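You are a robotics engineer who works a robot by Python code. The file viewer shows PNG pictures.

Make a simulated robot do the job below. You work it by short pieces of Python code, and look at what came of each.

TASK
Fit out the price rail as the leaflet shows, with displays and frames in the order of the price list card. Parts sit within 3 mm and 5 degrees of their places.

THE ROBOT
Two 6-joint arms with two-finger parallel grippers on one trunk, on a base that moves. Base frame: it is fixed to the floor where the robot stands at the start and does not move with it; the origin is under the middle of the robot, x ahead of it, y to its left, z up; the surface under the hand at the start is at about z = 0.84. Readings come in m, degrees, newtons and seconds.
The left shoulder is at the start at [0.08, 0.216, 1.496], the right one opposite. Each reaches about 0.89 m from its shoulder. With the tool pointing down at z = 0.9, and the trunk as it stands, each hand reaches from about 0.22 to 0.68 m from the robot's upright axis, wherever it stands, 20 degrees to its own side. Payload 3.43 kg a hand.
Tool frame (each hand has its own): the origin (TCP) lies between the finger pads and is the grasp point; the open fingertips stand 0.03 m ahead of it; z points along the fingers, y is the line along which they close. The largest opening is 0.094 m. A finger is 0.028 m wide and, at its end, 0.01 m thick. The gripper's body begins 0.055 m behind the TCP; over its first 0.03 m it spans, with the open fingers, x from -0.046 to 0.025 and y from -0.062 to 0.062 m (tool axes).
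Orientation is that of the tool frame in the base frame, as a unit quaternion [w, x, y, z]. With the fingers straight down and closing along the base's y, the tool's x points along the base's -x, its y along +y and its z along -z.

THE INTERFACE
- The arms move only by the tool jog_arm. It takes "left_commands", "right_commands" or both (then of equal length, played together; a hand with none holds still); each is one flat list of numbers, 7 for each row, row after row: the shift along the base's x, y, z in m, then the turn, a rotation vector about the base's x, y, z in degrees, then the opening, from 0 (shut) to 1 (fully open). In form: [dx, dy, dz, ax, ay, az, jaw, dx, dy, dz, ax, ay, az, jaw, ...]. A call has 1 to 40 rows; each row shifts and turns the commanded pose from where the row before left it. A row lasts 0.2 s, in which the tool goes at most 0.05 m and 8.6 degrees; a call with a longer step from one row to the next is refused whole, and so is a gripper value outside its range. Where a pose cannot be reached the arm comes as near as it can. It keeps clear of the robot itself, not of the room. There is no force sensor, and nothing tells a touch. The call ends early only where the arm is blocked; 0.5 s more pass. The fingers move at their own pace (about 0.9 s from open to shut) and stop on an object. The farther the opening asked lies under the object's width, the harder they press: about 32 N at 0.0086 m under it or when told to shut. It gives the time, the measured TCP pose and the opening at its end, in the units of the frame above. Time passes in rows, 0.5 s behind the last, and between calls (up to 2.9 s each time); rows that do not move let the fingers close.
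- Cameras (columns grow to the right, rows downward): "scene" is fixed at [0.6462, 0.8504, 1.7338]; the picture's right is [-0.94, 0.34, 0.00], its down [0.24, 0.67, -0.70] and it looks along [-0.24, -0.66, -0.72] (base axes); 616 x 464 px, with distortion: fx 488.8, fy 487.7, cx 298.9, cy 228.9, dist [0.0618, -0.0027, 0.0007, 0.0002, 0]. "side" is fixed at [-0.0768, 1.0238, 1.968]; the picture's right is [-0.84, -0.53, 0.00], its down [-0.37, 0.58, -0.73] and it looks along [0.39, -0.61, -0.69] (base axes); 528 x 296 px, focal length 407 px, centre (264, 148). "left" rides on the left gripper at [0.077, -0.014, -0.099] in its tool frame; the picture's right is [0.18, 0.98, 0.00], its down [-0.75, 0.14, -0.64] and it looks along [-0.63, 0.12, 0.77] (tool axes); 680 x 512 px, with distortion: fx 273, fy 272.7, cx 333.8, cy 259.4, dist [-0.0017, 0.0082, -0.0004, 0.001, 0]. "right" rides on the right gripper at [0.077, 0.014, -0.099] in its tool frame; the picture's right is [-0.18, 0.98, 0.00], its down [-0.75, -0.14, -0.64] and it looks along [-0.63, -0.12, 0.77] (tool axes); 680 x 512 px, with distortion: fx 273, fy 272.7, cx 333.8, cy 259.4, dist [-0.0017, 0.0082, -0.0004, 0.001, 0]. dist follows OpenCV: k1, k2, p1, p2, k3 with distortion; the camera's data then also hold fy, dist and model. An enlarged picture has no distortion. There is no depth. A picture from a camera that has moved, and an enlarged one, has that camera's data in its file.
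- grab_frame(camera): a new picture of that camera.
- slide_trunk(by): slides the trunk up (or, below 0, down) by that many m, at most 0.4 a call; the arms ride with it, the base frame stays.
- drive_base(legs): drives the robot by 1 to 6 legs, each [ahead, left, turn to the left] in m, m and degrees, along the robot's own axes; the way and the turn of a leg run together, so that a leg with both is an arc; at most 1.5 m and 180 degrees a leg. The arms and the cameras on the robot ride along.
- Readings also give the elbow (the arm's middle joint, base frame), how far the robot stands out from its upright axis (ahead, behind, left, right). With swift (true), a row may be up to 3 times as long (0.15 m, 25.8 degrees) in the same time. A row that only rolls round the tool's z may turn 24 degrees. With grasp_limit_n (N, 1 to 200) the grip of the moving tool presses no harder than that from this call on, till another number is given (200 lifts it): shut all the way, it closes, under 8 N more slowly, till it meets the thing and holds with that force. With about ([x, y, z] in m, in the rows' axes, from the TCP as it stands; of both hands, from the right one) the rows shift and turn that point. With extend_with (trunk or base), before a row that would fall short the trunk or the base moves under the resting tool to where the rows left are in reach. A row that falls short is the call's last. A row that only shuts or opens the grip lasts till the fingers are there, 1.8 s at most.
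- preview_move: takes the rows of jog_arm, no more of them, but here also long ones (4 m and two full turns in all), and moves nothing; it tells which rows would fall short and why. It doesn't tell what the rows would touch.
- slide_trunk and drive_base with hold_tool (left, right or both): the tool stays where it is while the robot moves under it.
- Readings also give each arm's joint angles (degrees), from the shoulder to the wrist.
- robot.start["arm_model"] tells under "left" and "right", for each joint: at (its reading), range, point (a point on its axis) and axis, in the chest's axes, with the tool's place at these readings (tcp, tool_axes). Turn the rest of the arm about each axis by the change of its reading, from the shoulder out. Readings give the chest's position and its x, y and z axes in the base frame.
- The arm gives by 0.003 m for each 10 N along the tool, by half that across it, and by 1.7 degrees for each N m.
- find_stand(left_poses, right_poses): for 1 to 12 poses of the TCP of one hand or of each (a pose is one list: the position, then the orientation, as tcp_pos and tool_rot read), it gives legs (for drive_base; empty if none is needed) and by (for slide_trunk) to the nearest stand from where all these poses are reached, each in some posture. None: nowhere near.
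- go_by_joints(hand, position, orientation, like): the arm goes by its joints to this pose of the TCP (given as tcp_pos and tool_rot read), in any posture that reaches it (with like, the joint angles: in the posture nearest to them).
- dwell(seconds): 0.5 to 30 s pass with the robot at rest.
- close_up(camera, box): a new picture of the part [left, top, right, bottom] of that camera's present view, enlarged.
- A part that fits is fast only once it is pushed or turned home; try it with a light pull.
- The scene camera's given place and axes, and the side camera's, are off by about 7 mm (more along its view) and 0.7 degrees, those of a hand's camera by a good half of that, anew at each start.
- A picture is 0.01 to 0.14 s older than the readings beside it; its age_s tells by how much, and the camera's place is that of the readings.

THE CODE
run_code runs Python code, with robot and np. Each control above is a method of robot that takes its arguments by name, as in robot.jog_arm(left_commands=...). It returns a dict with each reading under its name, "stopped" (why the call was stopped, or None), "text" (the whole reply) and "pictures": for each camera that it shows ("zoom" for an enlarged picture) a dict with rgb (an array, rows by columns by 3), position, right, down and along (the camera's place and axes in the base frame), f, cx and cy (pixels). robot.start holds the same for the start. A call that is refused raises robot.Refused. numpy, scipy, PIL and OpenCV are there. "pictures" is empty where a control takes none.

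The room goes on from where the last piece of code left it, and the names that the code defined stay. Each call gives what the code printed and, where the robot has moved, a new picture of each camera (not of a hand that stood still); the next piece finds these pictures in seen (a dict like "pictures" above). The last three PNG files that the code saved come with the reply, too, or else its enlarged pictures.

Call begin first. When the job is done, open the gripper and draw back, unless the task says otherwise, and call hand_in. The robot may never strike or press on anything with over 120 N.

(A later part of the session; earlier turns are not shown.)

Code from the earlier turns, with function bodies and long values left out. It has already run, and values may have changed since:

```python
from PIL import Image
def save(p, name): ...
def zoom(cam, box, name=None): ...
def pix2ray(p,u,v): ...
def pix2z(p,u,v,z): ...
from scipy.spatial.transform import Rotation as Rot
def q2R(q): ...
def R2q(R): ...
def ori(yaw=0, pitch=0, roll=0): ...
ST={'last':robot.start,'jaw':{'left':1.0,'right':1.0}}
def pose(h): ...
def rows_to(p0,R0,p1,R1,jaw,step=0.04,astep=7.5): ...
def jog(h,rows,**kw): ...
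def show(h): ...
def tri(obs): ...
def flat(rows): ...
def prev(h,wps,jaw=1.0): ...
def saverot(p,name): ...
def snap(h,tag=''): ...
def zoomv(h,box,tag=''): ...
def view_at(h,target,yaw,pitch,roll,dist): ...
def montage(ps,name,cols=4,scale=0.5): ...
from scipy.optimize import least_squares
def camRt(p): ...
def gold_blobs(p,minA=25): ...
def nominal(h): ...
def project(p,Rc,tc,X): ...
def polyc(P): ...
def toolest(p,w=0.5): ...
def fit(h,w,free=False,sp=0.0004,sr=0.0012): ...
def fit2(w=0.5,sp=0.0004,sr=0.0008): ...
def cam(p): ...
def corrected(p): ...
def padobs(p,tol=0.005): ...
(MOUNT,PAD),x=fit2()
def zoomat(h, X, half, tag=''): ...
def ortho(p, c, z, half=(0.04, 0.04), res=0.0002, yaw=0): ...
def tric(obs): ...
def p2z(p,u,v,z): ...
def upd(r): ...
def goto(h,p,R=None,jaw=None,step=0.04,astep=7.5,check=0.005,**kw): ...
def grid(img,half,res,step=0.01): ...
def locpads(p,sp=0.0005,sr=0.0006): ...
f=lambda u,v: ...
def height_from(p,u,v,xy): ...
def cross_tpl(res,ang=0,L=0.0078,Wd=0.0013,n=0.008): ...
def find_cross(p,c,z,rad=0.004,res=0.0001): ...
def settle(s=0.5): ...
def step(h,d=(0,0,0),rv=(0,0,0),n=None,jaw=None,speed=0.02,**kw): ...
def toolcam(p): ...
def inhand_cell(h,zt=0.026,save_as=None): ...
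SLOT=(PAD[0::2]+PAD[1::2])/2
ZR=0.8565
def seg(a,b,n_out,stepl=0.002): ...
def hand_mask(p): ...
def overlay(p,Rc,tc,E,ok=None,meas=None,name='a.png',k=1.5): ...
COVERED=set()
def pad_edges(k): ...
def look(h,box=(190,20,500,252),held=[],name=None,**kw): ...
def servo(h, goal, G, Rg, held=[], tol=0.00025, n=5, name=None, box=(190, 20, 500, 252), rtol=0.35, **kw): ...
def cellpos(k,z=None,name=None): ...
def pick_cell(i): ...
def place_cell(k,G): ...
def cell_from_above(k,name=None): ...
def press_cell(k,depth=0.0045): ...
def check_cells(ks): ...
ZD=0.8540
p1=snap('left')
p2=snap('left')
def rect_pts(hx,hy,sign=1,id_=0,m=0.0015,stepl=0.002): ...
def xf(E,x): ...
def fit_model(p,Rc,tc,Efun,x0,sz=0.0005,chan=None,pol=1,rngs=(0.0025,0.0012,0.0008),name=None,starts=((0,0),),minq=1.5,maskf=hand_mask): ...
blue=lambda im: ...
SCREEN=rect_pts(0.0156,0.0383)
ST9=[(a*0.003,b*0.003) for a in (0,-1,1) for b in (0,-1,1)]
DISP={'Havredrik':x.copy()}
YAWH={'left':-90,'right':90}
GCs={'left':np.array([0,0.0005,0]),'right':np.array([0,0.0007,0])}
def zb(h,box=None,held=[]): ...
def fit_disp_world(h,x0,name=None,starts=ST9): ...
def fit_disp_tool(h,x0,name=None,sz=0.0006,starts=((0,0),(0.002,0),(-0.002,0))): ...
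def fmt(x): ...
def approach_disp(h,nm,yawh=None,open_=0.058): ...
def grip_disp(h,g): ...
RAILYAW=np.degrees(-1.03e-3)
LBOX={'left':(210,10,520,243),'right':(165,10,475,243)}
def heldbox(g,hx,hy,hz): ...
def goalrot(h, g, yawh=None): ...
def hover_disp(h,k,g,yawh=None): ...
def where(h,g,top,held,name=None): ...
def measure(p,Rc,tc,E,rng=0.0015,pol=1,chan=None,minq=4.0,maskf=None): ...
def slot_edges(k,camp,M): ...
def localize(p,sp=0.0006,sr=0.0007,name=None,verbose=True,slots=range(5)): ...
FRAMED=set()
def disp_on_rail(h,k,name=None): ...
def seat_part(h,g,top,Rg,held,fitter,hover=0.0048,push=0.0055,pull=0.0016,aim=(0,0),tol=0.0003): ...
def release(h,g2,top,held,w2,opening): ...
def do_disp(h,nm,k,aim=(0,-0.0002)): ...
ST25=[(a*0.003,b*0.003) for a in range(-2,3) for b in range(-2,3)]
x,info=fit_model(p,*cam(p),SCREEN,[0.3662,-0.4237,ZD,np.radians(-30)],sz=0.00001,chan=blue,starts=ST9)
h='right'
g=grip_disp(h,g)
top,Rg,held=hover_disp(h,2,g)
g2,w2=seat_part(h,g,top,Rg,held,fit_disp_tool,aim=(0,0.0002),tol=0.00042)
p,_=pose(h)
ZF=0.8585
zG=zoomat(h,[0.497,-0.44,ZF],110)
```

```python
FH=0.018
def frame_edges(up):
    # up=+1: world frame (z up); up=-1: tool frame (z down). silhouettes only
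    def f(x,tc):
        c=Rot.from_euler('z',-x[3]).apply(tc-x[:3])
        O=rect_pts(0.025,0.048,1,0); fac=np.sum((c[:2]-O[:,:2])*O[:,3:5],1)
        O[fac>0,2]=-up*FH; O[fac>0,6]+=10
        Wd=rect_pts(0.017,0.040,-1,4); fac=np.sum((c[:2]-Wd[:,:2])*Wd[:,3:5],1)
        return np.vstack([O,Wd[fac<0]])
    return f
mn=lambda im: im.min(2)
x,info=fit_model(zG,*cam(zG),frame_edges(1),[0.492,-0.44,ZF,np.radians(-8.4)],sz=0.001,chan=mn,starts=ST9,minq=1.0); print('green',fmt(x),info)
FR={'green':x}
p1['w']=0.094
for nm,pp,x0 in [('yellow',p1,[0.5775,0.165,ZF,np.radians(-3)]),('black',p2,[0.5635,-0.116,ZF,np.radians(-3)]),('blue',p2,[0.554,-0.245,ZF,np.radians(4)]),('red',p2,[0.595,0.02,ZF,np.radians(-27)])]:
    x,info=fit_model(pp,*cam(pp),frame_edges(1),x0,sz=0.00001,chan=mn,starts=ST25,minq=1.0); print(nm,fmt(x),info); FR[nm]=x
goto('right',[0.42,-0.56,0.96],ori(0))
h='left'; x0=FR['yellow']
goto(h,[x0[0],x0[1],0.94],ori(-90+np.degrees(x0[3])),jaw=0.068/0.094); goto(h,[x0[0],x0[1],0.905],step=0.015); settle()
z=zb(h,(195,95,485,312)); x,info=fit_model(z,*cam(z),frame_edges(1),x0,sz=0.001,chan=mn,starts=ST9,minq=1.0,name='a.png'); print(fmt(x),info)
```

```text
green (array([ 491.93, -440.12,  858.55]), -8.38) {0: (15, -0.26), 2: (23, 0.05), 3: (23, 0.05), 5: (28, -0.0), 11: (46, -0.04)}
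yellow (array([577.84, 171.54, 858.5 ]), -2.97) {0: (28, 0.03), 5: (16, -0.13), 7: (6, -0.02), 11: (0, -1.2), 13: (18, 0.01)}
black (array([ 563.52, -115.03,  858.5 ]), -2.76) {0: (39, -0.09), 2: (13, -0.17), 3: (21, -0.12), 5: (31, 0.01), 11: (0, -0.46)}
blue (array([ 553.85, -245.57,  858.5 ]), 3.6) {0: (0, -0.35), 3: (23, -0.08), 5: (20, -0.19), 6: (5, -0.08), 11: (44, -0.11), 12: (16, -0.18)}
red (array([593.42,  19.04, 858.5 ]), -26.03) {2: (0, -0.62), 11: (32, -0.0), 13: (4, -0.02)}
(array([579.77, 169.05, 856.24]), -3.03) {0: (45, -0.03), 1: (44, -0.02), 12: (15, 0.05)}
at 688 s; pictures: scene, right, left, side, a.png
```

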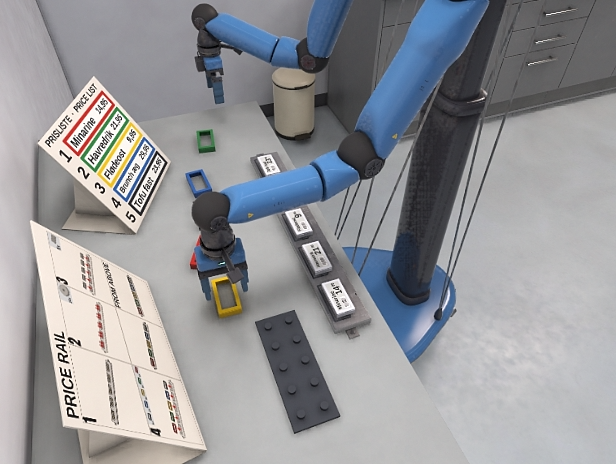

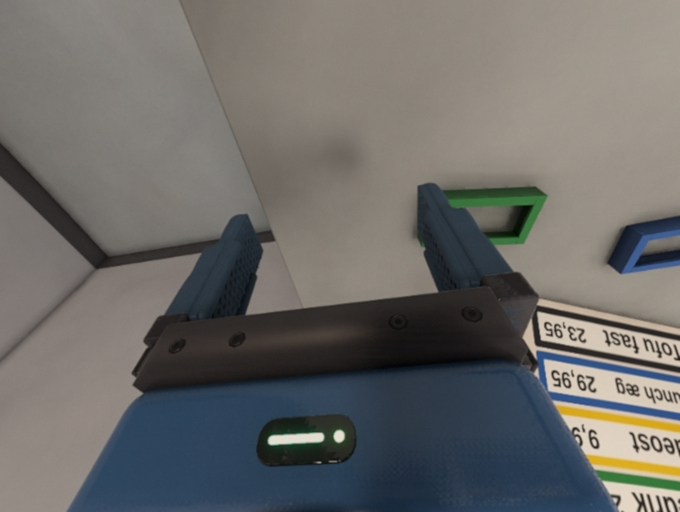

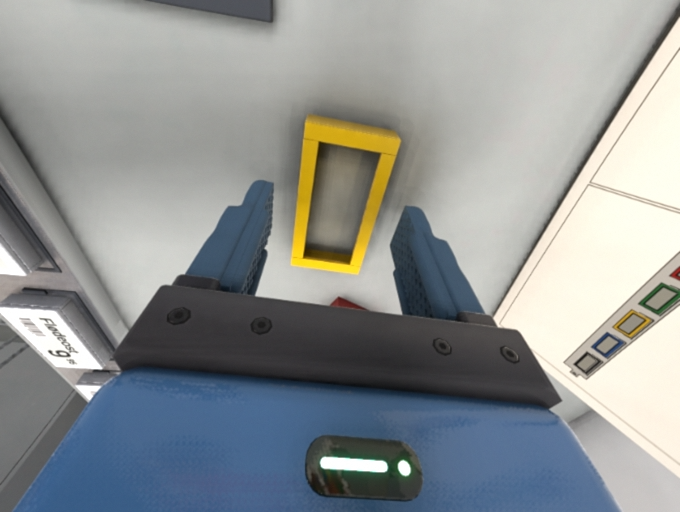

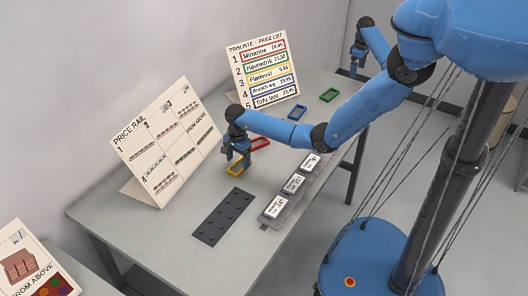

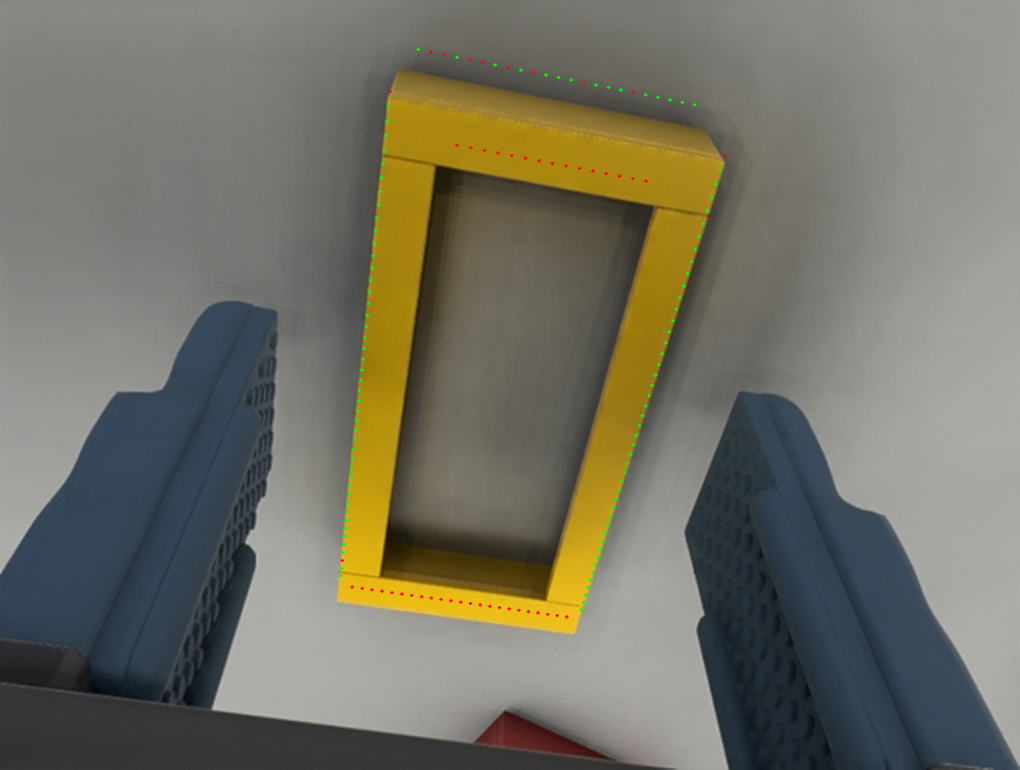

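```python
def fit_model(p,Rc,tc,Efun,x0,sz=0.0005,chan=None,pol=1,rngs=(0.0025,0.0012,0.0008),name=None,starts=((0,0),),minq=1.5,maskf=hand_mask):
    x0=np.array(x0,float); outs=[]
    for st in starts:
        x=x0+[st[0],st[1],0,np.radians(st[2]) if len(st)>2 else 0]
        for it,rng in enumerate(rngs):
            E0=Efun(x,tc) if callable(Efun) else Efun
            E=xf(E0,x); ok,m,n2,sc=measure(p,Rc,tc,E,rng=rng,pol=pol,chan=chan,minq=minq,maskf=maskf); wt=np.clip(ST['str']/6,0.1,1)
            if ok.sum()<6: break
            k=(0.00012/rng*3)**2 if it<len(rngs)-1 else 1
            def res(x):
                d=np.sum((m[ok]-project(p,Rc,tc,xf(E0[ok],x)[:,:3]))*n2[ok],1)/sc[ok]/0.00012
                d=np.sign(d)*np.sqrt(np.log1p(d*d*k)/k)*0.35*wt[ok]
                return np.r_[d,(x[2]-x0[2])/(sz if it>=len(rngs)-2 else 1e-5),(x[:2]-x0[:2])/0.01,(x[3]-x0[3])/0.2]
            x=least_squares(res,x,x_scale=[0.001,0.001,0.001,0.02]).x
        E=xf(E0,x); d=np.sum((m-project(p,Rc,tc,E[:,:3]))*n2,1)/sc*1000; good=ok&(abs(d)<0.25)
        outs.append((wt[good].sum(),x,E,good,d,ok))
    n,x,E,good,d,ok=max(outs,key=lambda o:o[0])
    if name: overlay(p,Rc,tc,E,good,name=name)
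    ids=E[:,6].astype(int)
    info={int(i):(int((good&(ids==i)).sum()),round(float(np.median(d[ok&(ids==i)])),2)) for i in np.unique(ids) if (ok&(ids==i)).any()}
    return x,info
STW=[(a*0.004,b*0.004) for a in (0,-1,1) for b in (0,-1,1,-2,2)]
x,info=fit_model(z,*cam(z),frame_edges(1),x0,sz=0.001,chan=mn,starts=STW,minq=1.0,name='a.png',rngs=(0.004,0.002,0.001,0.0008)); print(fmt(x),info)
```

```text
(array([579.19, 166.46, 857.93]), -2.88) {0: (46, -0.05), 1: (2, -0.57), 3: (23, 0.02), 6: (11, -0.24), 12: (23, -0.0)}
at 688 s; pictures: a.png
```

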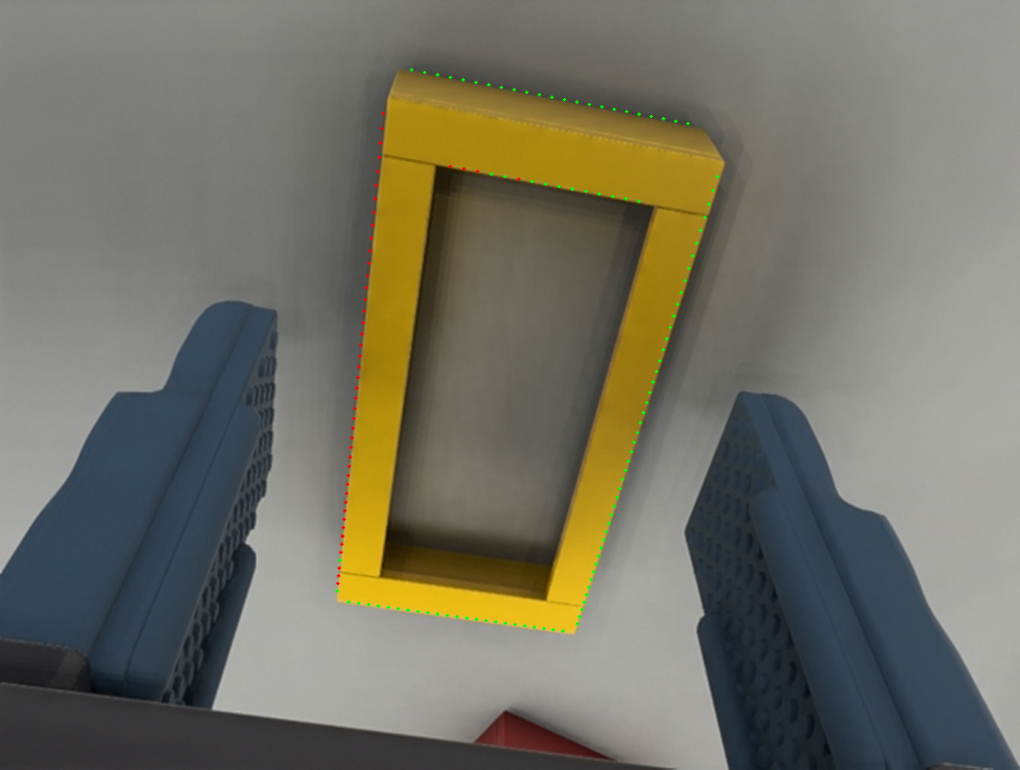

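```python
FD=[0.0248,0.0478]
def frame_edges(up):
    def f(x,tc):
        c=Rot.from_euler('z',-x[3]).apply(tc-x[:3])
        O=rect_pts(FD[0],FD[1],1,0); fac=np.sum((c[:2]-O[:,:2])*O[:,3:5],1)
        O[fac>0,2]=-up*FH; O[fac>0,6]+=10
        Wd=rect_pts(FD[0]-0.008,FD[1]-0.008,-1,4); fac=np.sum((c[:2]-Wd[:,:2])*Wd[:,3:5],1)
        return np.vstack([O,Wd[fac<0]])
    return f
for FD,FH in (([0.0248,0.0478],0.018),([0.0246,0.0476],0.018),([0.0246,0.0476],0.017),([0.0248,0.0478],0.017)):
    xx,info=fit_model(z,*cam(z),frame_edges(1),x,sz=0.002,chan=mn,minq=1.0,rngs=(0.002,0.001,0.0008)); print(FD,FH,fmt(xx),info)
    xx,info=fit_model(zG,*cam(zG),frame_edges(1),FR['green'],sz=0.002,chan=mn,minq=1.0,rngs=(0.002,0.001,0.0008)); print('   ',fmt(xx),info)
```

```text
[0.0248, 0.0478] 0.018 (array([579.28, 166.73, 858.44]), -2.88) {0: (46, -0.07), 1: (12, -0.32), 3: (23, 0.05), 6: (0, -0.31), 12: (23, 0.02)}
    (array([ 491.62, -439.96,  859.5 ]), -8.38) {0: (44, -0.14), 2: (23, 0.01), 3: (23, 0.01), 5: (28, -0.07), 11: (46, -0.02)}
[0.0246, 0.0476] 0.018 (array([579.39, 167.06, 859.06]), -3.06) {0: (46, -0.12), 1: (46, -0.07), 3: (23, 0.05), 6: (0, -0.37), 12: (22, 0.03)}
    (array([ 491.33, -439.81,  860.34]), -8.38) {0: (38, 0.02), 2: (23, 0.0), 3: (23, 0.0), 5: (29, -0.12), 11: (46, -0.01)}
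[0.0246, 0.0476] 0.017 (array([579.43, 167.35, 859.36]), -3.14) {0: (25, -0.21), 1: (46, -0.06), 3: (23, 0.06), 6: (15, -0.17), 12: (22, 0.02)}
    (array([ 491.2 , -439.79,  860.39]), -8.39) {0: (36, 0.13), 2: (23, -0.01), 3: (23, -0.01), 5: (28, -0.0), 11: (46, 0.01)}
[0.0248, 0.0478] 0.017 (array([579.52, 166.74, 857.45]), -3.01) {0: (46, -0.03), 1: (46, -0.02), 3: (0, 0.95), 6: (15, -0.02), 12: (23, 0.01)}
    (array([ 491.51, -439.93,  859.55]), -8.4) {0: (45, -0.05), 2: (23, -0.0), 3: (23, -0.0), 5: (28, 0.04), 11: (46, 0.01)}
at 688 s; pictures: none, as the robot has not moved
```

```python
FD=[0.0247,0.0477]; FH=0.017; ZF=0.858
FBOX={'left':(195,95,485,312),'right':(190,95,480,312)}
def fit_frame_tool(h,x0,name=None,sz=0.0006,starts=((0,0),(0.002,0),(-0.002,0))):
    z=zb(h,FBOX[h]); return fit_model(z,*MOUNT[h],frame_edges(-1),x0,sz=sz,chan=mn,starts=starts,minq=1.0,name=name,rngs=(0.002,0.001,0.0008))
def approach_frame(h,nm,yawh=None,open_=0.066,first=True):
    x0=FR[nm]; yawh=YAWH[h] if yawh is None else yawh
    Rg=ori(yawh+np.degrees(x0[3])); p,R=pose(h)
    if first:
        if p[2]<0.935: goto(h,[p[0],p[1],0.94],step=0.02)
        goto(h,[x0[0],x0[1],0.94],Rg,jaw=open_/0.094); goto(h,[x0[0],x0[1],0.905],Rg,step=0.015); settle()
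    z=zb(h,FBOX[h]); x,info=fit_model(z,*cam(z),frame_edges(1),np.r_[x0[:2],ZF,x0[3]],sz=0.0005,chan=mn,starts=STW,minq=1.0,name='a.png',rngs=(0.004,0.002,0.001,0.0008))
    print(' hover',fmt(x),info)
    if sum(v[0] for v in info.values())<70: raise RuntimeError('frame not found')
    FR[nm]=x; t,R=toolest(z); Rg=ori(yawh+np.degrees(x[3]))
    goal=np.r_[x[:2],ZF]-Rg.apply(GCs[h]+[0,0,0.019]); rv=(Rg*R.inv()).as_rotvec(degrees=True); d=goal-t
    step(h,[d[0],d[1],-0.004],rv,speed=0.008); step(h,[0,0,d[2]+0.004],speed=0.006); settle()
    g,info=fit_frame_tool(h,[0,0.0005,0.019,np.pi/2],'b.png'); print(' around',fmt(g),info)
    if abs(g[1]-GCs[h][1])>0.002 or abs(g[0])>0.003 or sum(v[0] for v in info.values())<60: raise RuntimeError('off')
    return g
def grip_frame(h,g):
    step(h,jaw=0.0,grasp_limit_n=20); step(h,[0,0,0.012],speed=0.004); step(h,[0,0,0.05],speed=0.015); settle()
    g2,info=fit_frame_tool(h,g,'b.png'); print(' held',fmt(g2),info,ST['last'][h+'_width'])
    if not 0.046<ST['last'][h+'_width']<0.052 or sum(v[0] for v in info.values())<60: raise RuntimeError('bad grasp')
    return g2
def hover_frame(h,k,g,yawh=None):
    Rg=goalrot(h,g,yawh); top=np.r_[SLOT[k,:2]+[0.00015,0],ZR+FH]; tgt=top-Rg.apply(g[:3]); held=heldbox(g,0.0482,0.0252,FH)
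    goto(h,tgt+[0,0,0.05],Rg); goto(h,tgt+[0,0,0.021],Rg,step=0.012); settle()
    z,t,R,err=servo(h,top+[0,0,0.0175],g[:3],Rg,held,tol=0.0004,n=4,box=LBOX[h],name='a.png')
    return top,Rg,held
FR['yellow']=x
h='left'; g=approach_frame(h,'yellow',first=False); g=grip_frame(h,g); top,Rg,held=hover_frame(h,2,g)
g2,info=fit_frame_tool(h,g,'c.png'); print(fmt(g2),info)
```

```text
hover (array([579.47, 166.99, 858.05]), -3.0) {0: (46, -0.04), 1: (46, -0.02), 3: (0, 0.75), 6: (15, -0.04), 12: (23, -0.01)}
 around (array([ 0.42,  0.05, 18.87]), 90.15) {0: (46, 0.03), 1: (44, 0.02), 7: (15, -0.0), 13: (23, -0.01)}
 held (array([-0.06,  0.44, 18.24]), 90.13) {0: (18, 0.09), 1: (12, 0.15), 7: (15, -0.21), 13: (23, -0.04)} 0.0494
  servo err [ 1.69 -0.77 -2.34] rot [-0.29  0.08  0.11] (25, 30)
  servo err [-0.21 -0.   -0.07] rot [-0.33  0.05  0.11] (24, 30)
(array([ 0.6 ,  0.29, 17.89]), 90.18) {0: (24, 0.02), 1: (11, 0.05), 7: (10, 0.11), 13: (13, 0.2)}
at 699 s; pictures: scene, left, side, b.png, a.png, c.png
```

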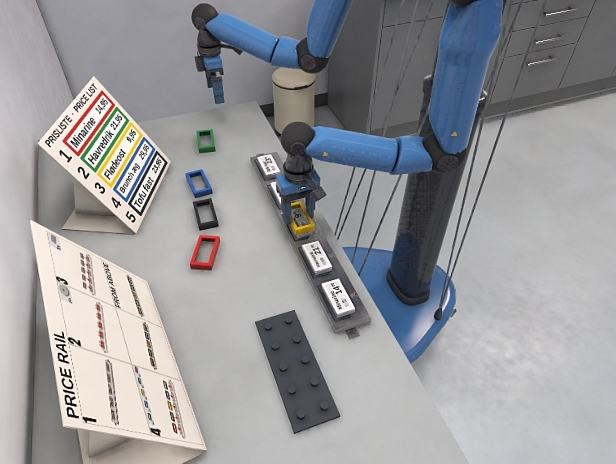

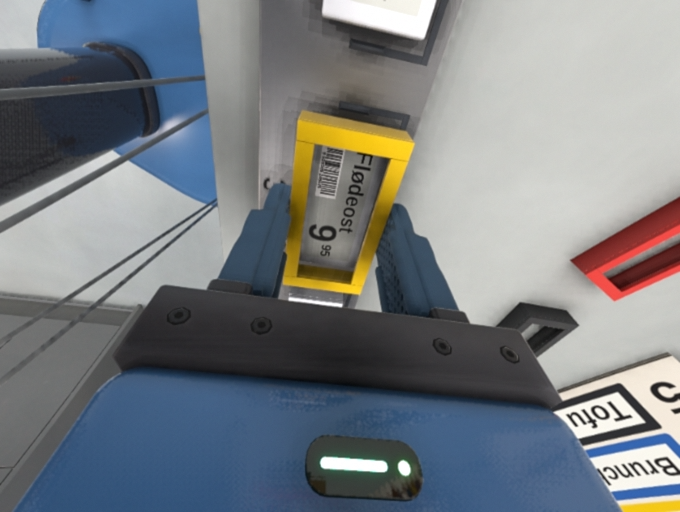

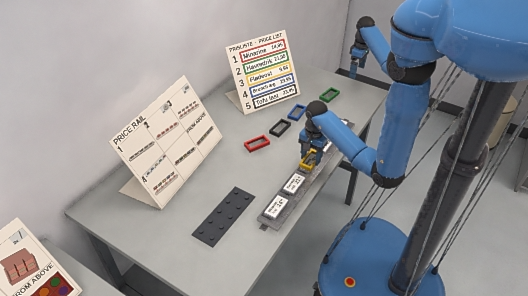

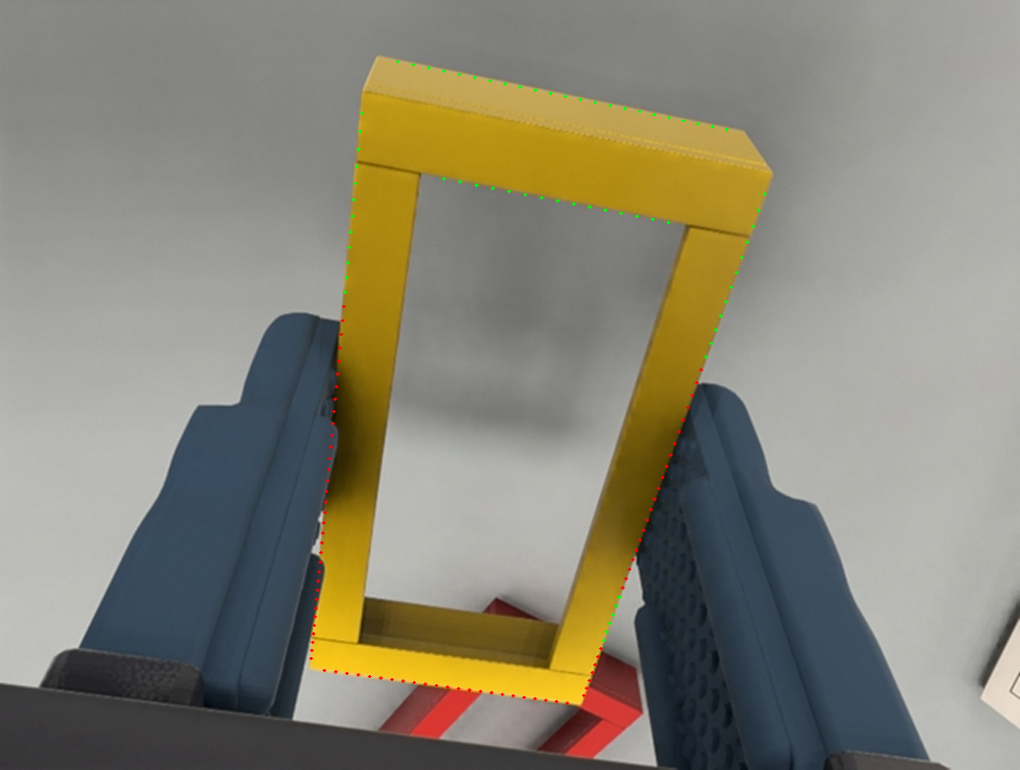

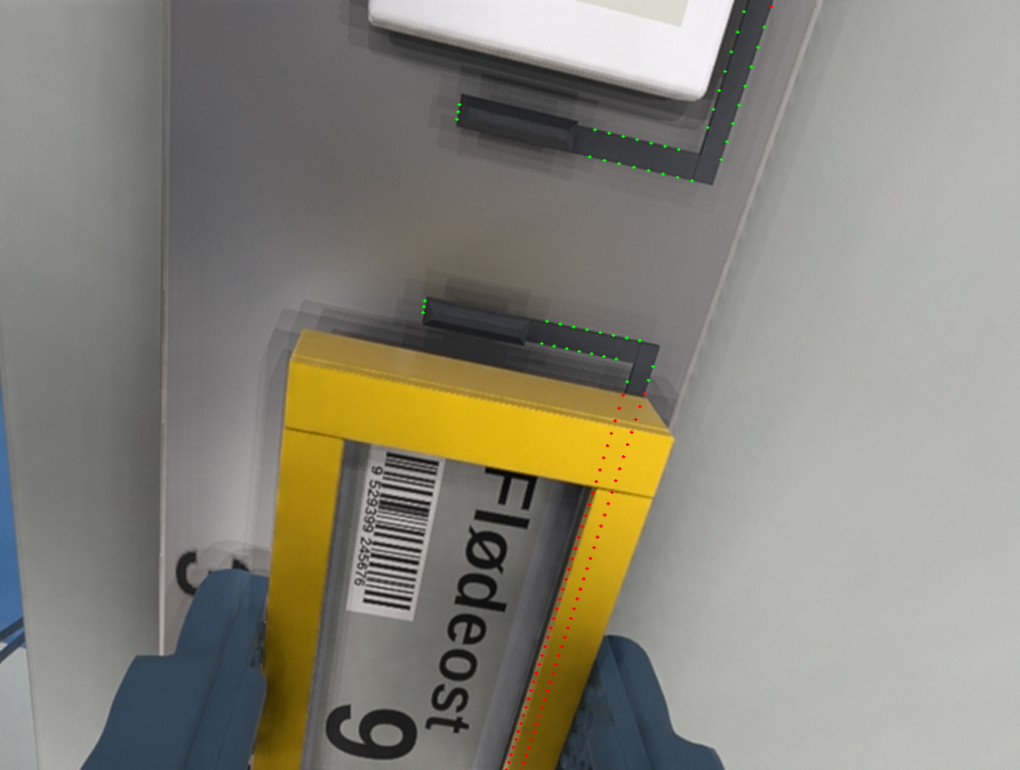

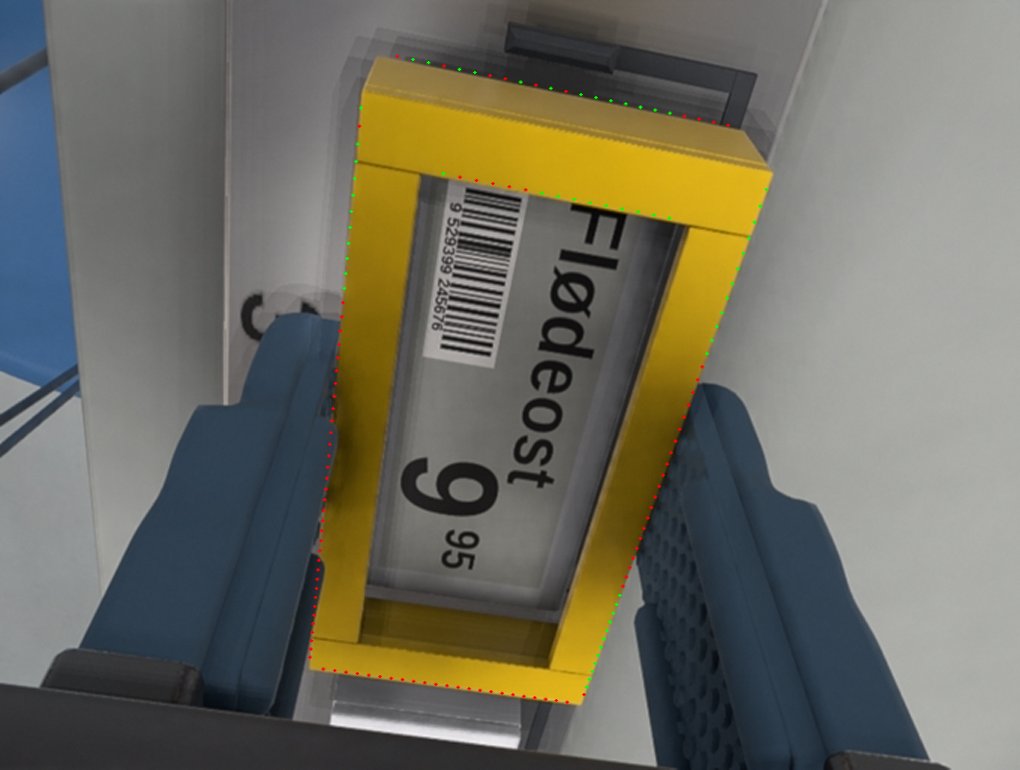

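```python
z,t,R=look(h,box=LBOX[h],held=held)
Rc,tc=z['fix']; print('cam',tc)
# neighbour display's end (straight below the camera)
E=np.c_[seg([SLOT[1,0]-0.015,SLOT[1,1]-0.044,ZR+0.0125],[SLOT[1,0]+0.015,SLOT[1,1]-0.044,ZR+0.0125],[0,-1,0]),np.zeros(15)]
ok,m,n2,sc=measure(z,Rc,tc,E,rng=0.001,pol=-1); print('display end outward',np.median((np.sum((m-project(z,Rc,tc,E[:,:3]))*n2,1)/sc)[ok])*1000)
zb_=(t+R.apply(g[:3]))[2]-0.0175
E=np.c_[seg([SLOT[2,0]-0.015,SLOT[2,1]+0.048,zb_],[SLOT[2,0]+0.015,SLOT[2,1]+0.048,zb_],[0,1,0]),np.zeros(15)]
ok,m,n2,sc=measure(z,Rc,tc,E,rng=0.0012,pol=1,chan=mn); print('frame near bottom edge outward',np.median((np.sum((m-project(z,Rc,tc,E[:,:3]))*n2,1)/sc)[ok])*1000, (t+R.apply(g[:3])-top)*1000)
```

```text
loc e [ 0.3   0.3  -0.05  0.03 -0.02 -0.07] n 54 good x,y 24 30 sd [0.14 0.09 0.43] {3: 0.06, 4: -0.0, 5: 0.1, 6: 0.01, 7: -0.04}
cam [0.33906764 0.09250239 1.01242455]
display end outward 0.35035122555493875
frame near bottom edge outward 0.5036929186452691 [ 0.21081155 -0.00031461 17.56979667]
at 699 s; pictures: 1481_zoom.png
```

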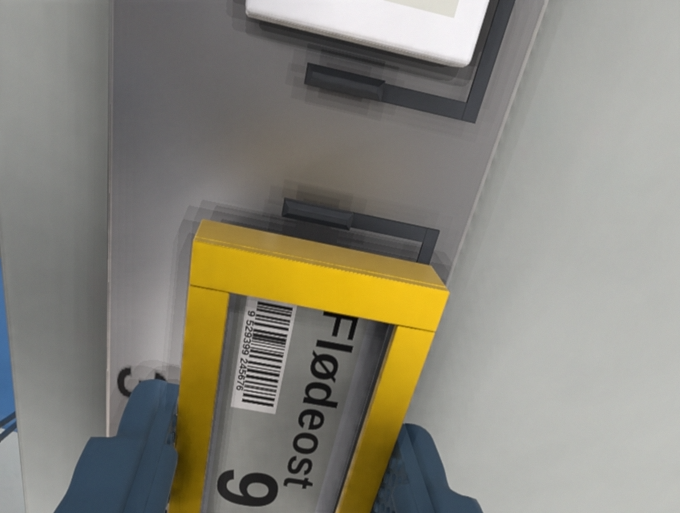

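```python
sat=lambda im: -(im.max(2)-im.min(2))
lum=lambda im: im.mean(2)
ST['chan']=sat
def fit_frame_tool(h,x0,name=None,sz=0.0004,starts=((0,0),(0.002,0),(-0.002,0))):
    z=zb(h,FBOX[h]); return fit_model(z,*MOUNT[h],frame_edges(-1),x0,sz=sz,chan=ST['chan'],starts=starts,minq=1.0,name=name,rngs=(0.002,0.001,0.0008))
FD=[0.0249,0.0479]; FH=0.0172
g2,info=fit_frame_tool(h,g,'c.png'); print(fmt(g2),info)
E=np.c_[seg([SLOT[2,0]-0.015,SLOT[2,1]+0.048,zb_],[SLOT[2,0]+0.015,SLOT[2,1]+0.048,zb_],[0,1,0]),np.zeros(15)]
ok,m,n2,sc=measure(z,Rc,tc,E,rng=0.0012,pol=1,chan=sat); print('frame near bottom edge outward',np.median((np.sum((m-project(z,Rc,tc,E[:,:3]))*n2,1)/sc)[ok])*1000)
```

```text
(array([-0.08,  0.37, 18.35]), 90.2) {0: (24, -0.01), 1: (12, -0.04), 7: (15, 0.04), 13: (23, 0.04)}
frame near bottom edge outward -0.08285347392393326
at 699 s; pictures: c.png
```

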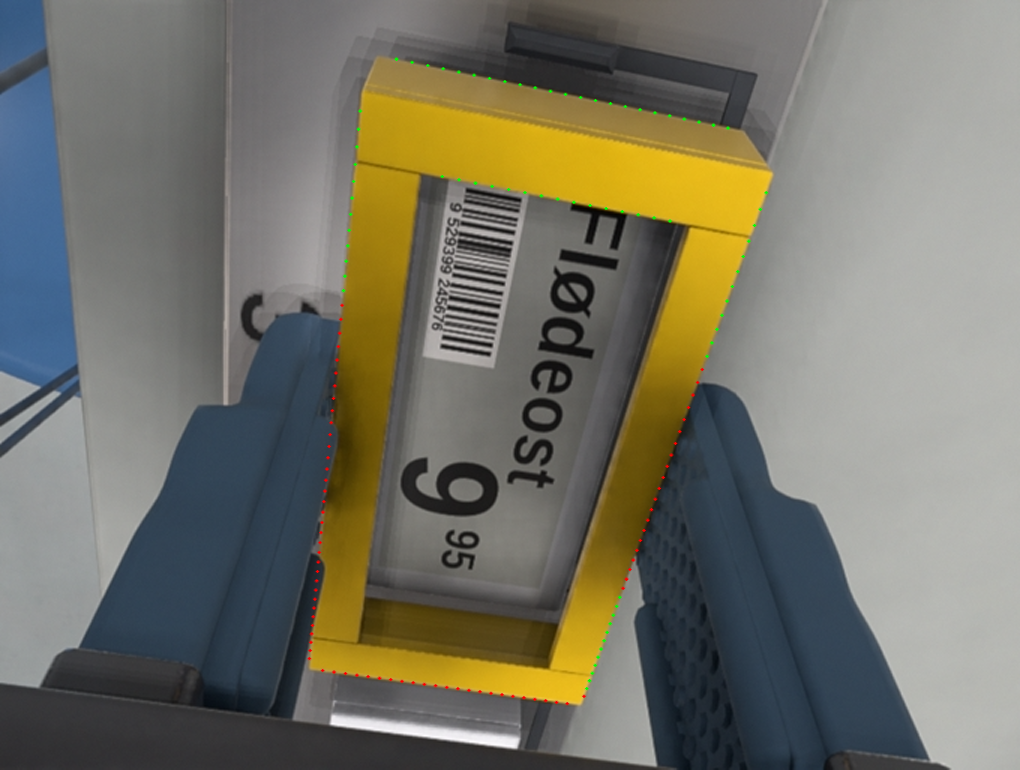

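```python
g=g2; top=np.r_[SLOT[2,:2]+[0.00015,0],ZR+FH]
def lower_frame(h,g,top,held,Rg,aim):
    z,t,R,err=servo(h,top+[aim[0],aim[1],0.0168],g[:3],Rg,held,tol=0.00042,n=5,box=LBOX[h])
    if np.abs(err[:2]).max()>0.0007: raise RuntimeError('not aligned')
    zc=0.0168-err[2]
    for goal in (0.012,0.006,0.002):
        w=where(h,g,top,held)[0]/1000; dxy=(np.array(aim)-w[:2])*0.5*(goal<0.012)
        step(h,[dxy[0],dxy[1],goal-zc],speed=0.0015); zc=goal; settle()
        g2,info=fit_frame_tool(h,g,starts=((0,0),)); w=where(h,g2,top,held,'a.png'); print(' at',goal,w,fmt(g2))
        if w[0][2]>goal*1000+1.4 or np.abs(g2[:3]-g[:3]).max()>0.001: raise RuntimeError('hung up')
    step(h,[0,0,-0.003],speed=0.001); settle(); g2,info=fit_frame_tool(h,g,starts=((0,0),)); w=where(h,g2,top,held,'a.png'); print(' down',w,fmt(g2))
    return w
w=lower_frame(h,g,top,held,Rg,(0,-0.0002))
```

```text
servo err [-0.14 -0.18 -0.46] rot [-0.33  0.05  0.11] (24, 30)
 at 0.012 (array([ 0.29, -0.09, 11.88]), (23, 30)) (array([-0.08,  0.38, 18.41]), 90.17)
 at 0.006 (array([ 0.52, -0.3 ,  6.33]), (22, 30)) (array([-0.08,  0.39, 18.37]), 90.16)
 at 0.002 (array([ 0.28, -0.28,  3.15]), (22, 25)) (array([-0.09,  0.39, 18.36]), 90.15)
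 down (array([-0.18,  0.28,  1.27]), (22, 23)) (array([-0.06,  0.41, 18.39]), 90.12)
at 705 s; pictures: scene, left, side, a.png
```

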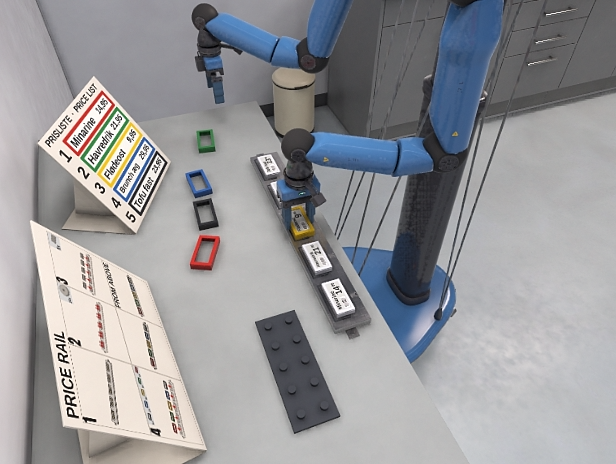

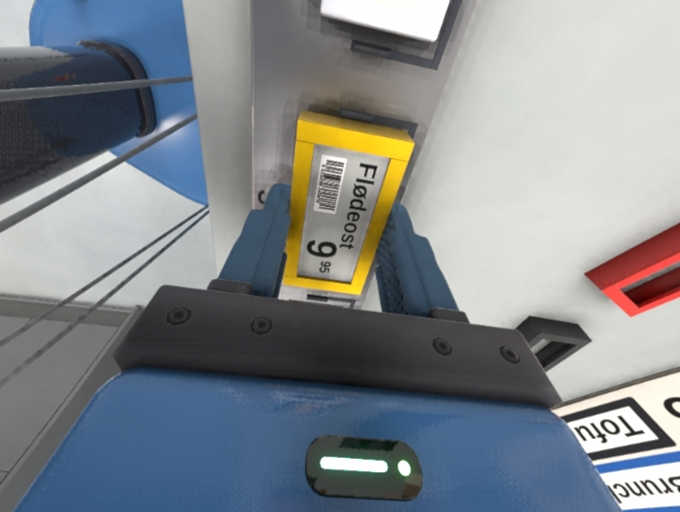

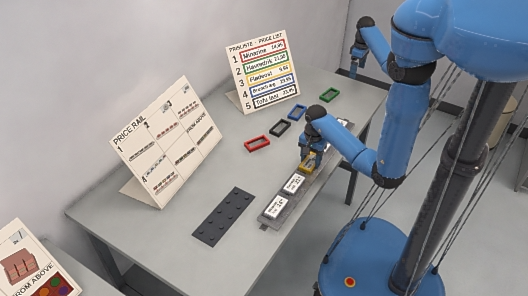

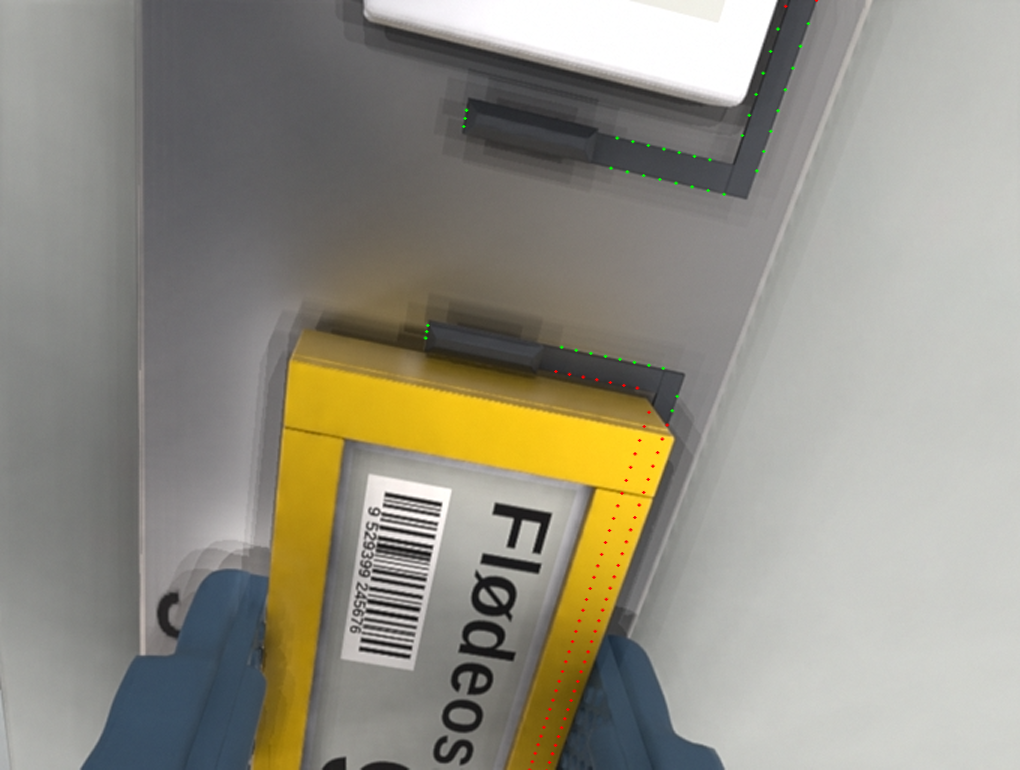

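```python
def screen_rel(h,g):
    x,info=fit_disp_tool(h,[g[0],g[1],g[2]+0.004,g[3]],sz=0.002,starts=((0,0),(0.0015,0),(-0.0015,0)))
    return ((x[:3]-g[:3])*1000).round(2),round(float(np.degrees(x[3]-g[3])),2),sum(v[0] for v in info.values())
print(screen_rel(h,g))
for dz in (0.0015,0.0015,0.0015,0.0015):
    step(h,[0,0,-dz],speed=0.001); settle(); print(where(h,g,top,held),screen_rel(h,g))
g2,info=fit_frame_tool(h,g,starts=((0,0),)); print(fmt(g2))
up=0
for dz in (0.006,0.0015,0.001,0.001):
    step(h,[0,0,dz],speed=0.002); settle(); up+=dz; w=where(h,g,top,held,'a.png'); s=screen_rel(h,g); print(round(up*1000,1),w,s)
```

```text
(array([-0.84,  0.18,  4.48]), -0.25, 78)
(array([-0.23,  0.27,  1.29]), (22, 23)) (array([-0.83,  0.19,  4.44]), -0.26, 78)
(array([-0.25,  0.27,  1.28]), (22, 23)) (array([-0.82,  0.18,  4.4 ]), -0.27, 78)
(array([-0.24,  0.27,  1.25]), (22, 23)) (array([-0.81,  0.17,  4.35]), -0.29, 82)
(array([-0.05,  0.22,  0.96]), (21, 23)) (array([-0.78,  0.15,  4.23]), -0.3, 80)
(array([-0.1 ,  0.44, 18.41]), 90.06)
6.0 (array([-0.04,  0.23,  0.96]), (21, 23)) (array([-0.8 ,  0.16,  4.25]), -0.3, 78)
7.5 (array([-0.06,  0.23,  1.02]), (22, 23)) (array([-0.78,  0.16,  4.23]), -0.3, 80)
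8.5 (array([-0.04,  0.23,  0.96]), (21, 23)) (array([-0.79,  0.16,  4.24]), -0.31, 78)
9.5 (array([-0.07,  0.23,  1.05]), (22, 23)) (array([-0.77,  0.16,  4.22]), -0.31, 79)
at 713 s; pictures: scene, side, a.png
```

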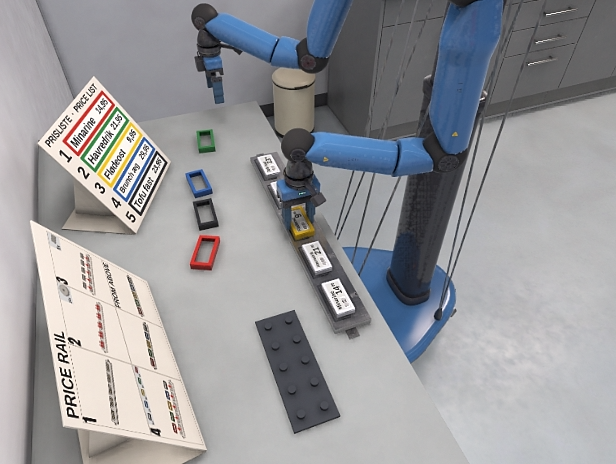

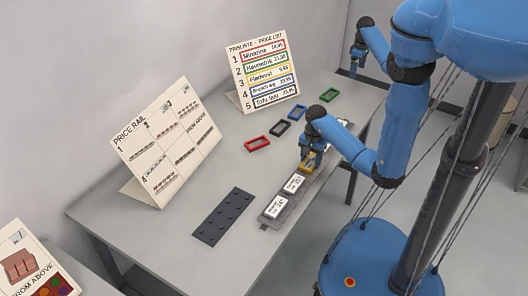

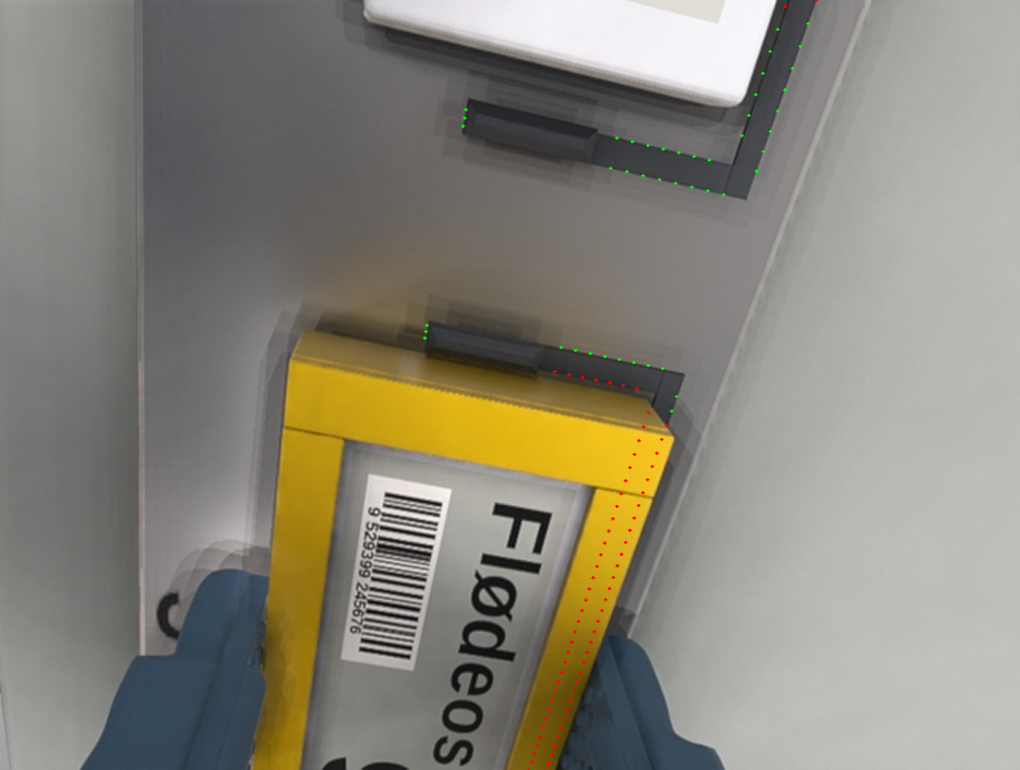

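```python
step(h,[0,0,0.0007]); settle(); w2=where(h,g,top,held); print(w2,screen_rel(h,g))
release(h,g,top,held,w2,0.060); FRAMED.add(2)
def frame_on_rail(h,k,name=None):
    zz=zb(h,(190,40,510,280) if h=='left' else (170,40,490,280)); zz['held']=[]
    t,R=localize(zz,verbose=False)
    x,info=fit_model(zz,*zz['fix'],frame_edges(1),np.r_[SLOT[k,:2],ZR+0.018,0],sz=0.0006,chan=ST['chan'],name=name,minq=1.0,rngs=(0.002,0.001,0.0008))
    xs,i2=fit_model(zz,*zz['fix'],SCREEN,np.r_[SLOT[k,:2],ZR+0.014,0],sz=0.0006,chan=blue)
    return ((x[:3]-np.r_[SLOT[k,:2],ZR+0.018])*1000).round(2),round(np.degrees(x[3])-RAILYAW,2),zz['nloc'],info,'screen',((xs[:3]-np.r_[SLOT[k,:2],ZR+0.014])*1000).round(2),round(np.degrees(xs[3])-RAILYAW,2)
print(frame_on_rail(h,2,'a.png'))
```

```text
(array([-0.07,  0.23,  1.05]), (22, 23)) (array([-0.77,  0.16,  4.23]), -0.31, 79)
 hand rose 1.73
(array([0.06, 0.24, 0.26]), np.float64(-0.1), (24, 37), {0: (46, -0.02), 1: (46, -0.03), 3: (23, 0.04), 6: (15, -0.13), 12: (23, 0.01)}, 'screen', array([ 0.06, -0.43, -0.09]), np.float64(0.08))
at 717 s; pictures: scene, left, side, a.png
```

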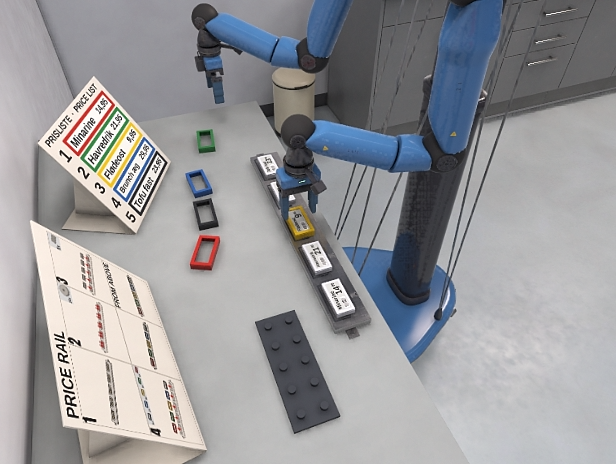

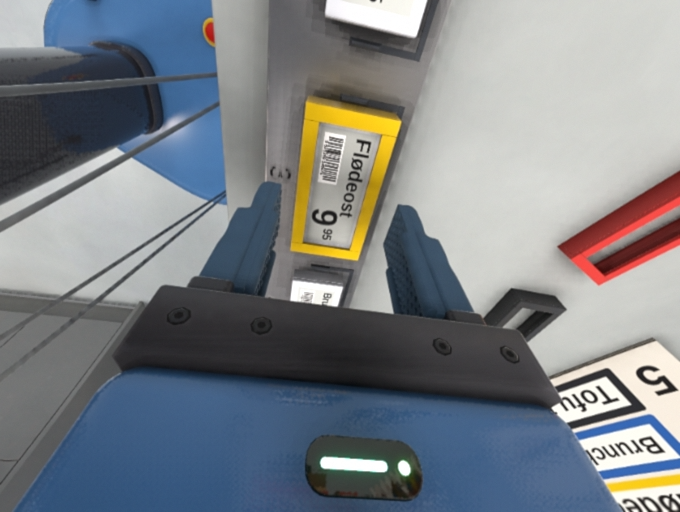

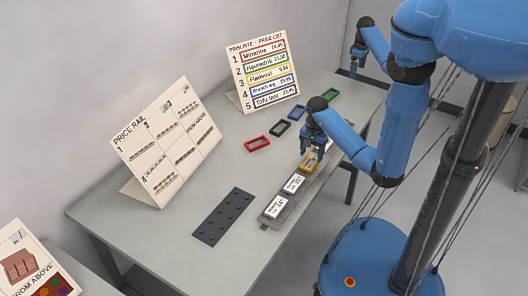

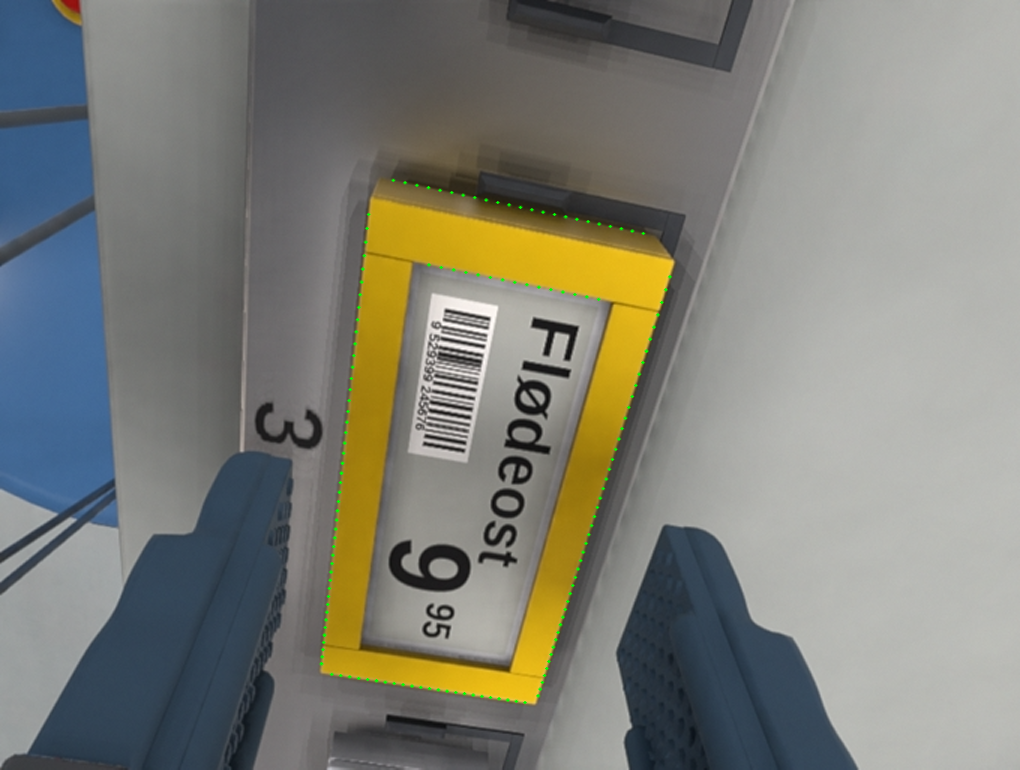

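```python
def approach_frame(h,nm,yawh=None,open_=0.066,first=True):
    x0=FR[nm]; yawh=YAWH[h] if yawh is None else yawh
    Rg=ori(yawh+np.degrees(x0[3])); p,R=pose(h)
    if first:
        if p[2]<0.935: goto(h,[p[0],p[1],0.94],step=0.02)
        goto(h,[x0[0],x0[1],0.94],Rg,jaw=open_/0.094); goto(h,[x0[0],x0[1],0.905],Rg,step=0.015); settle()
    z=zb(h,FBOX[h]); x,info=fit_model(z,*cam(z),frame_edges(1),np.r_[x0[:2],ZF,x0[3]],sz=0.0005,chan=ST['chan'],starts=STW,minq=1.0,name='a.png',rngs=(0.004,0.002,0.001,0.0008))
    print(' hover',fmt(x),info)
    if sum(v[0] for v in info.values())<100: raise RuntimeError('frame not found')
    FR[nm]=x; t,R=toolest(z); Rg=ori(yawh+np.degrees(x[3]))
    goal=np.r_[x[:2],ZF]-Rg.apply(GCs[h]+[0,0,0.019]); rv=(Rg*R.inv()).as_rotvec(degrees=True); d=goal-t
    step(h,[d[0],d[1],-0.004],rv,speed=0.008); step(h,[0,0,d[2]+0.004],speed=0.006); settle()
    g,info=fit_frame_tool(h,[0,0.0005,0.0187,np.pi/2],'b.png'); print(' around',fmt(g),info)
    if abs(g[1]-GCs[h][1])>0.002 or abs(g[0])>0.003 or sum(v[0] for v in info.values())<60: raise RuntimeError('off')
    return g
def hover_frame(h,k,g,yawh=None):
    Rg=goalrot(h,g,yawh); top=np.r_[SLOT[k,:2]+[0.00015,0],ZR+0.018]; tgt=top-Rg.apply(g[:3]); held=heldbox(g,0.0482,0.0252,0.018)
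    goto(h,tgt+[0,0,0.045],Rg); goto(h,tgt+[0,0,0.021],Rg,step=0.012); settle()
    z,t,R,err=servo(h,top+[0,0,0.0175],g[:3],Rg,held,tol=0.0006,n=3,box=LBOX[h],name='a.png')
    return top,Rg,held
def finish_frame(h,k,g,top,held):
    s0=screen_rel(h,g); step(h,[0,0,-0.0065],speed=0.0012); settle(); w1=where(h,g,top,held); s1=screen_rel(h,g); print(' pushed',w1,s0,s1)
    step(h,[0,0,0.0065+0.001+max(0,w1[0][2]/1000)+0.0018],speed=0.0015); settle(); w2=where(h,g,top,held); s2=screen_rel(h,g); print(' pulled',w2,s2)
    if s2[0][2]-s1[0][2]>0.5 or w2[0][2]-w1[0][2]>0.8: raise RuntimeError('not fast')
    release(h,g,top,held,w2,0.060); FRAMED.add(k); print(' on rail',frame_on_rail(h,k,'c.png'))
ST['chan']=lum; h='left'
g=approach_frame(h,'black'); g=grip_frame(h,g); top,Rg,held=hover_frame(h,4,g)
```

```text
hover (array([ 565.49, -113.74,  858.85]), -2.86) {0: (46, -0.03), 1: (46, -0.05), 3: (23, 0.09), 6: (15, -0.06), 12: (23, 0.03)}
 around (array([-0.84,  0.86, 18.04]), 89.8) {0: (45, 0.03), 1: (45, 0.05), 7: (14, -0.02), 13: (23, -0.01)}
 held (array([-0.61,  0.45, 18.  ]), 89.91) {0: (24, 0.01), 1: (12, 0.02), 7: (15, -0.04), 13: (23, -0.03)} 0.0493
  servo err [-0.09 -2.02 -1.98] rot [ 0.25 -0.35  0.02] (23, 30)
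  servo err [-0.19  0.31 -1.02] rot [ 0.02  0.35 -0.43] (24, 30)
  servo err [ 0.05  0.28 -0.21] rot [-0.19 -0.24  0.08] (24, 30)
at 733 s; pictures: scene, left, side, b.png, a.png
```

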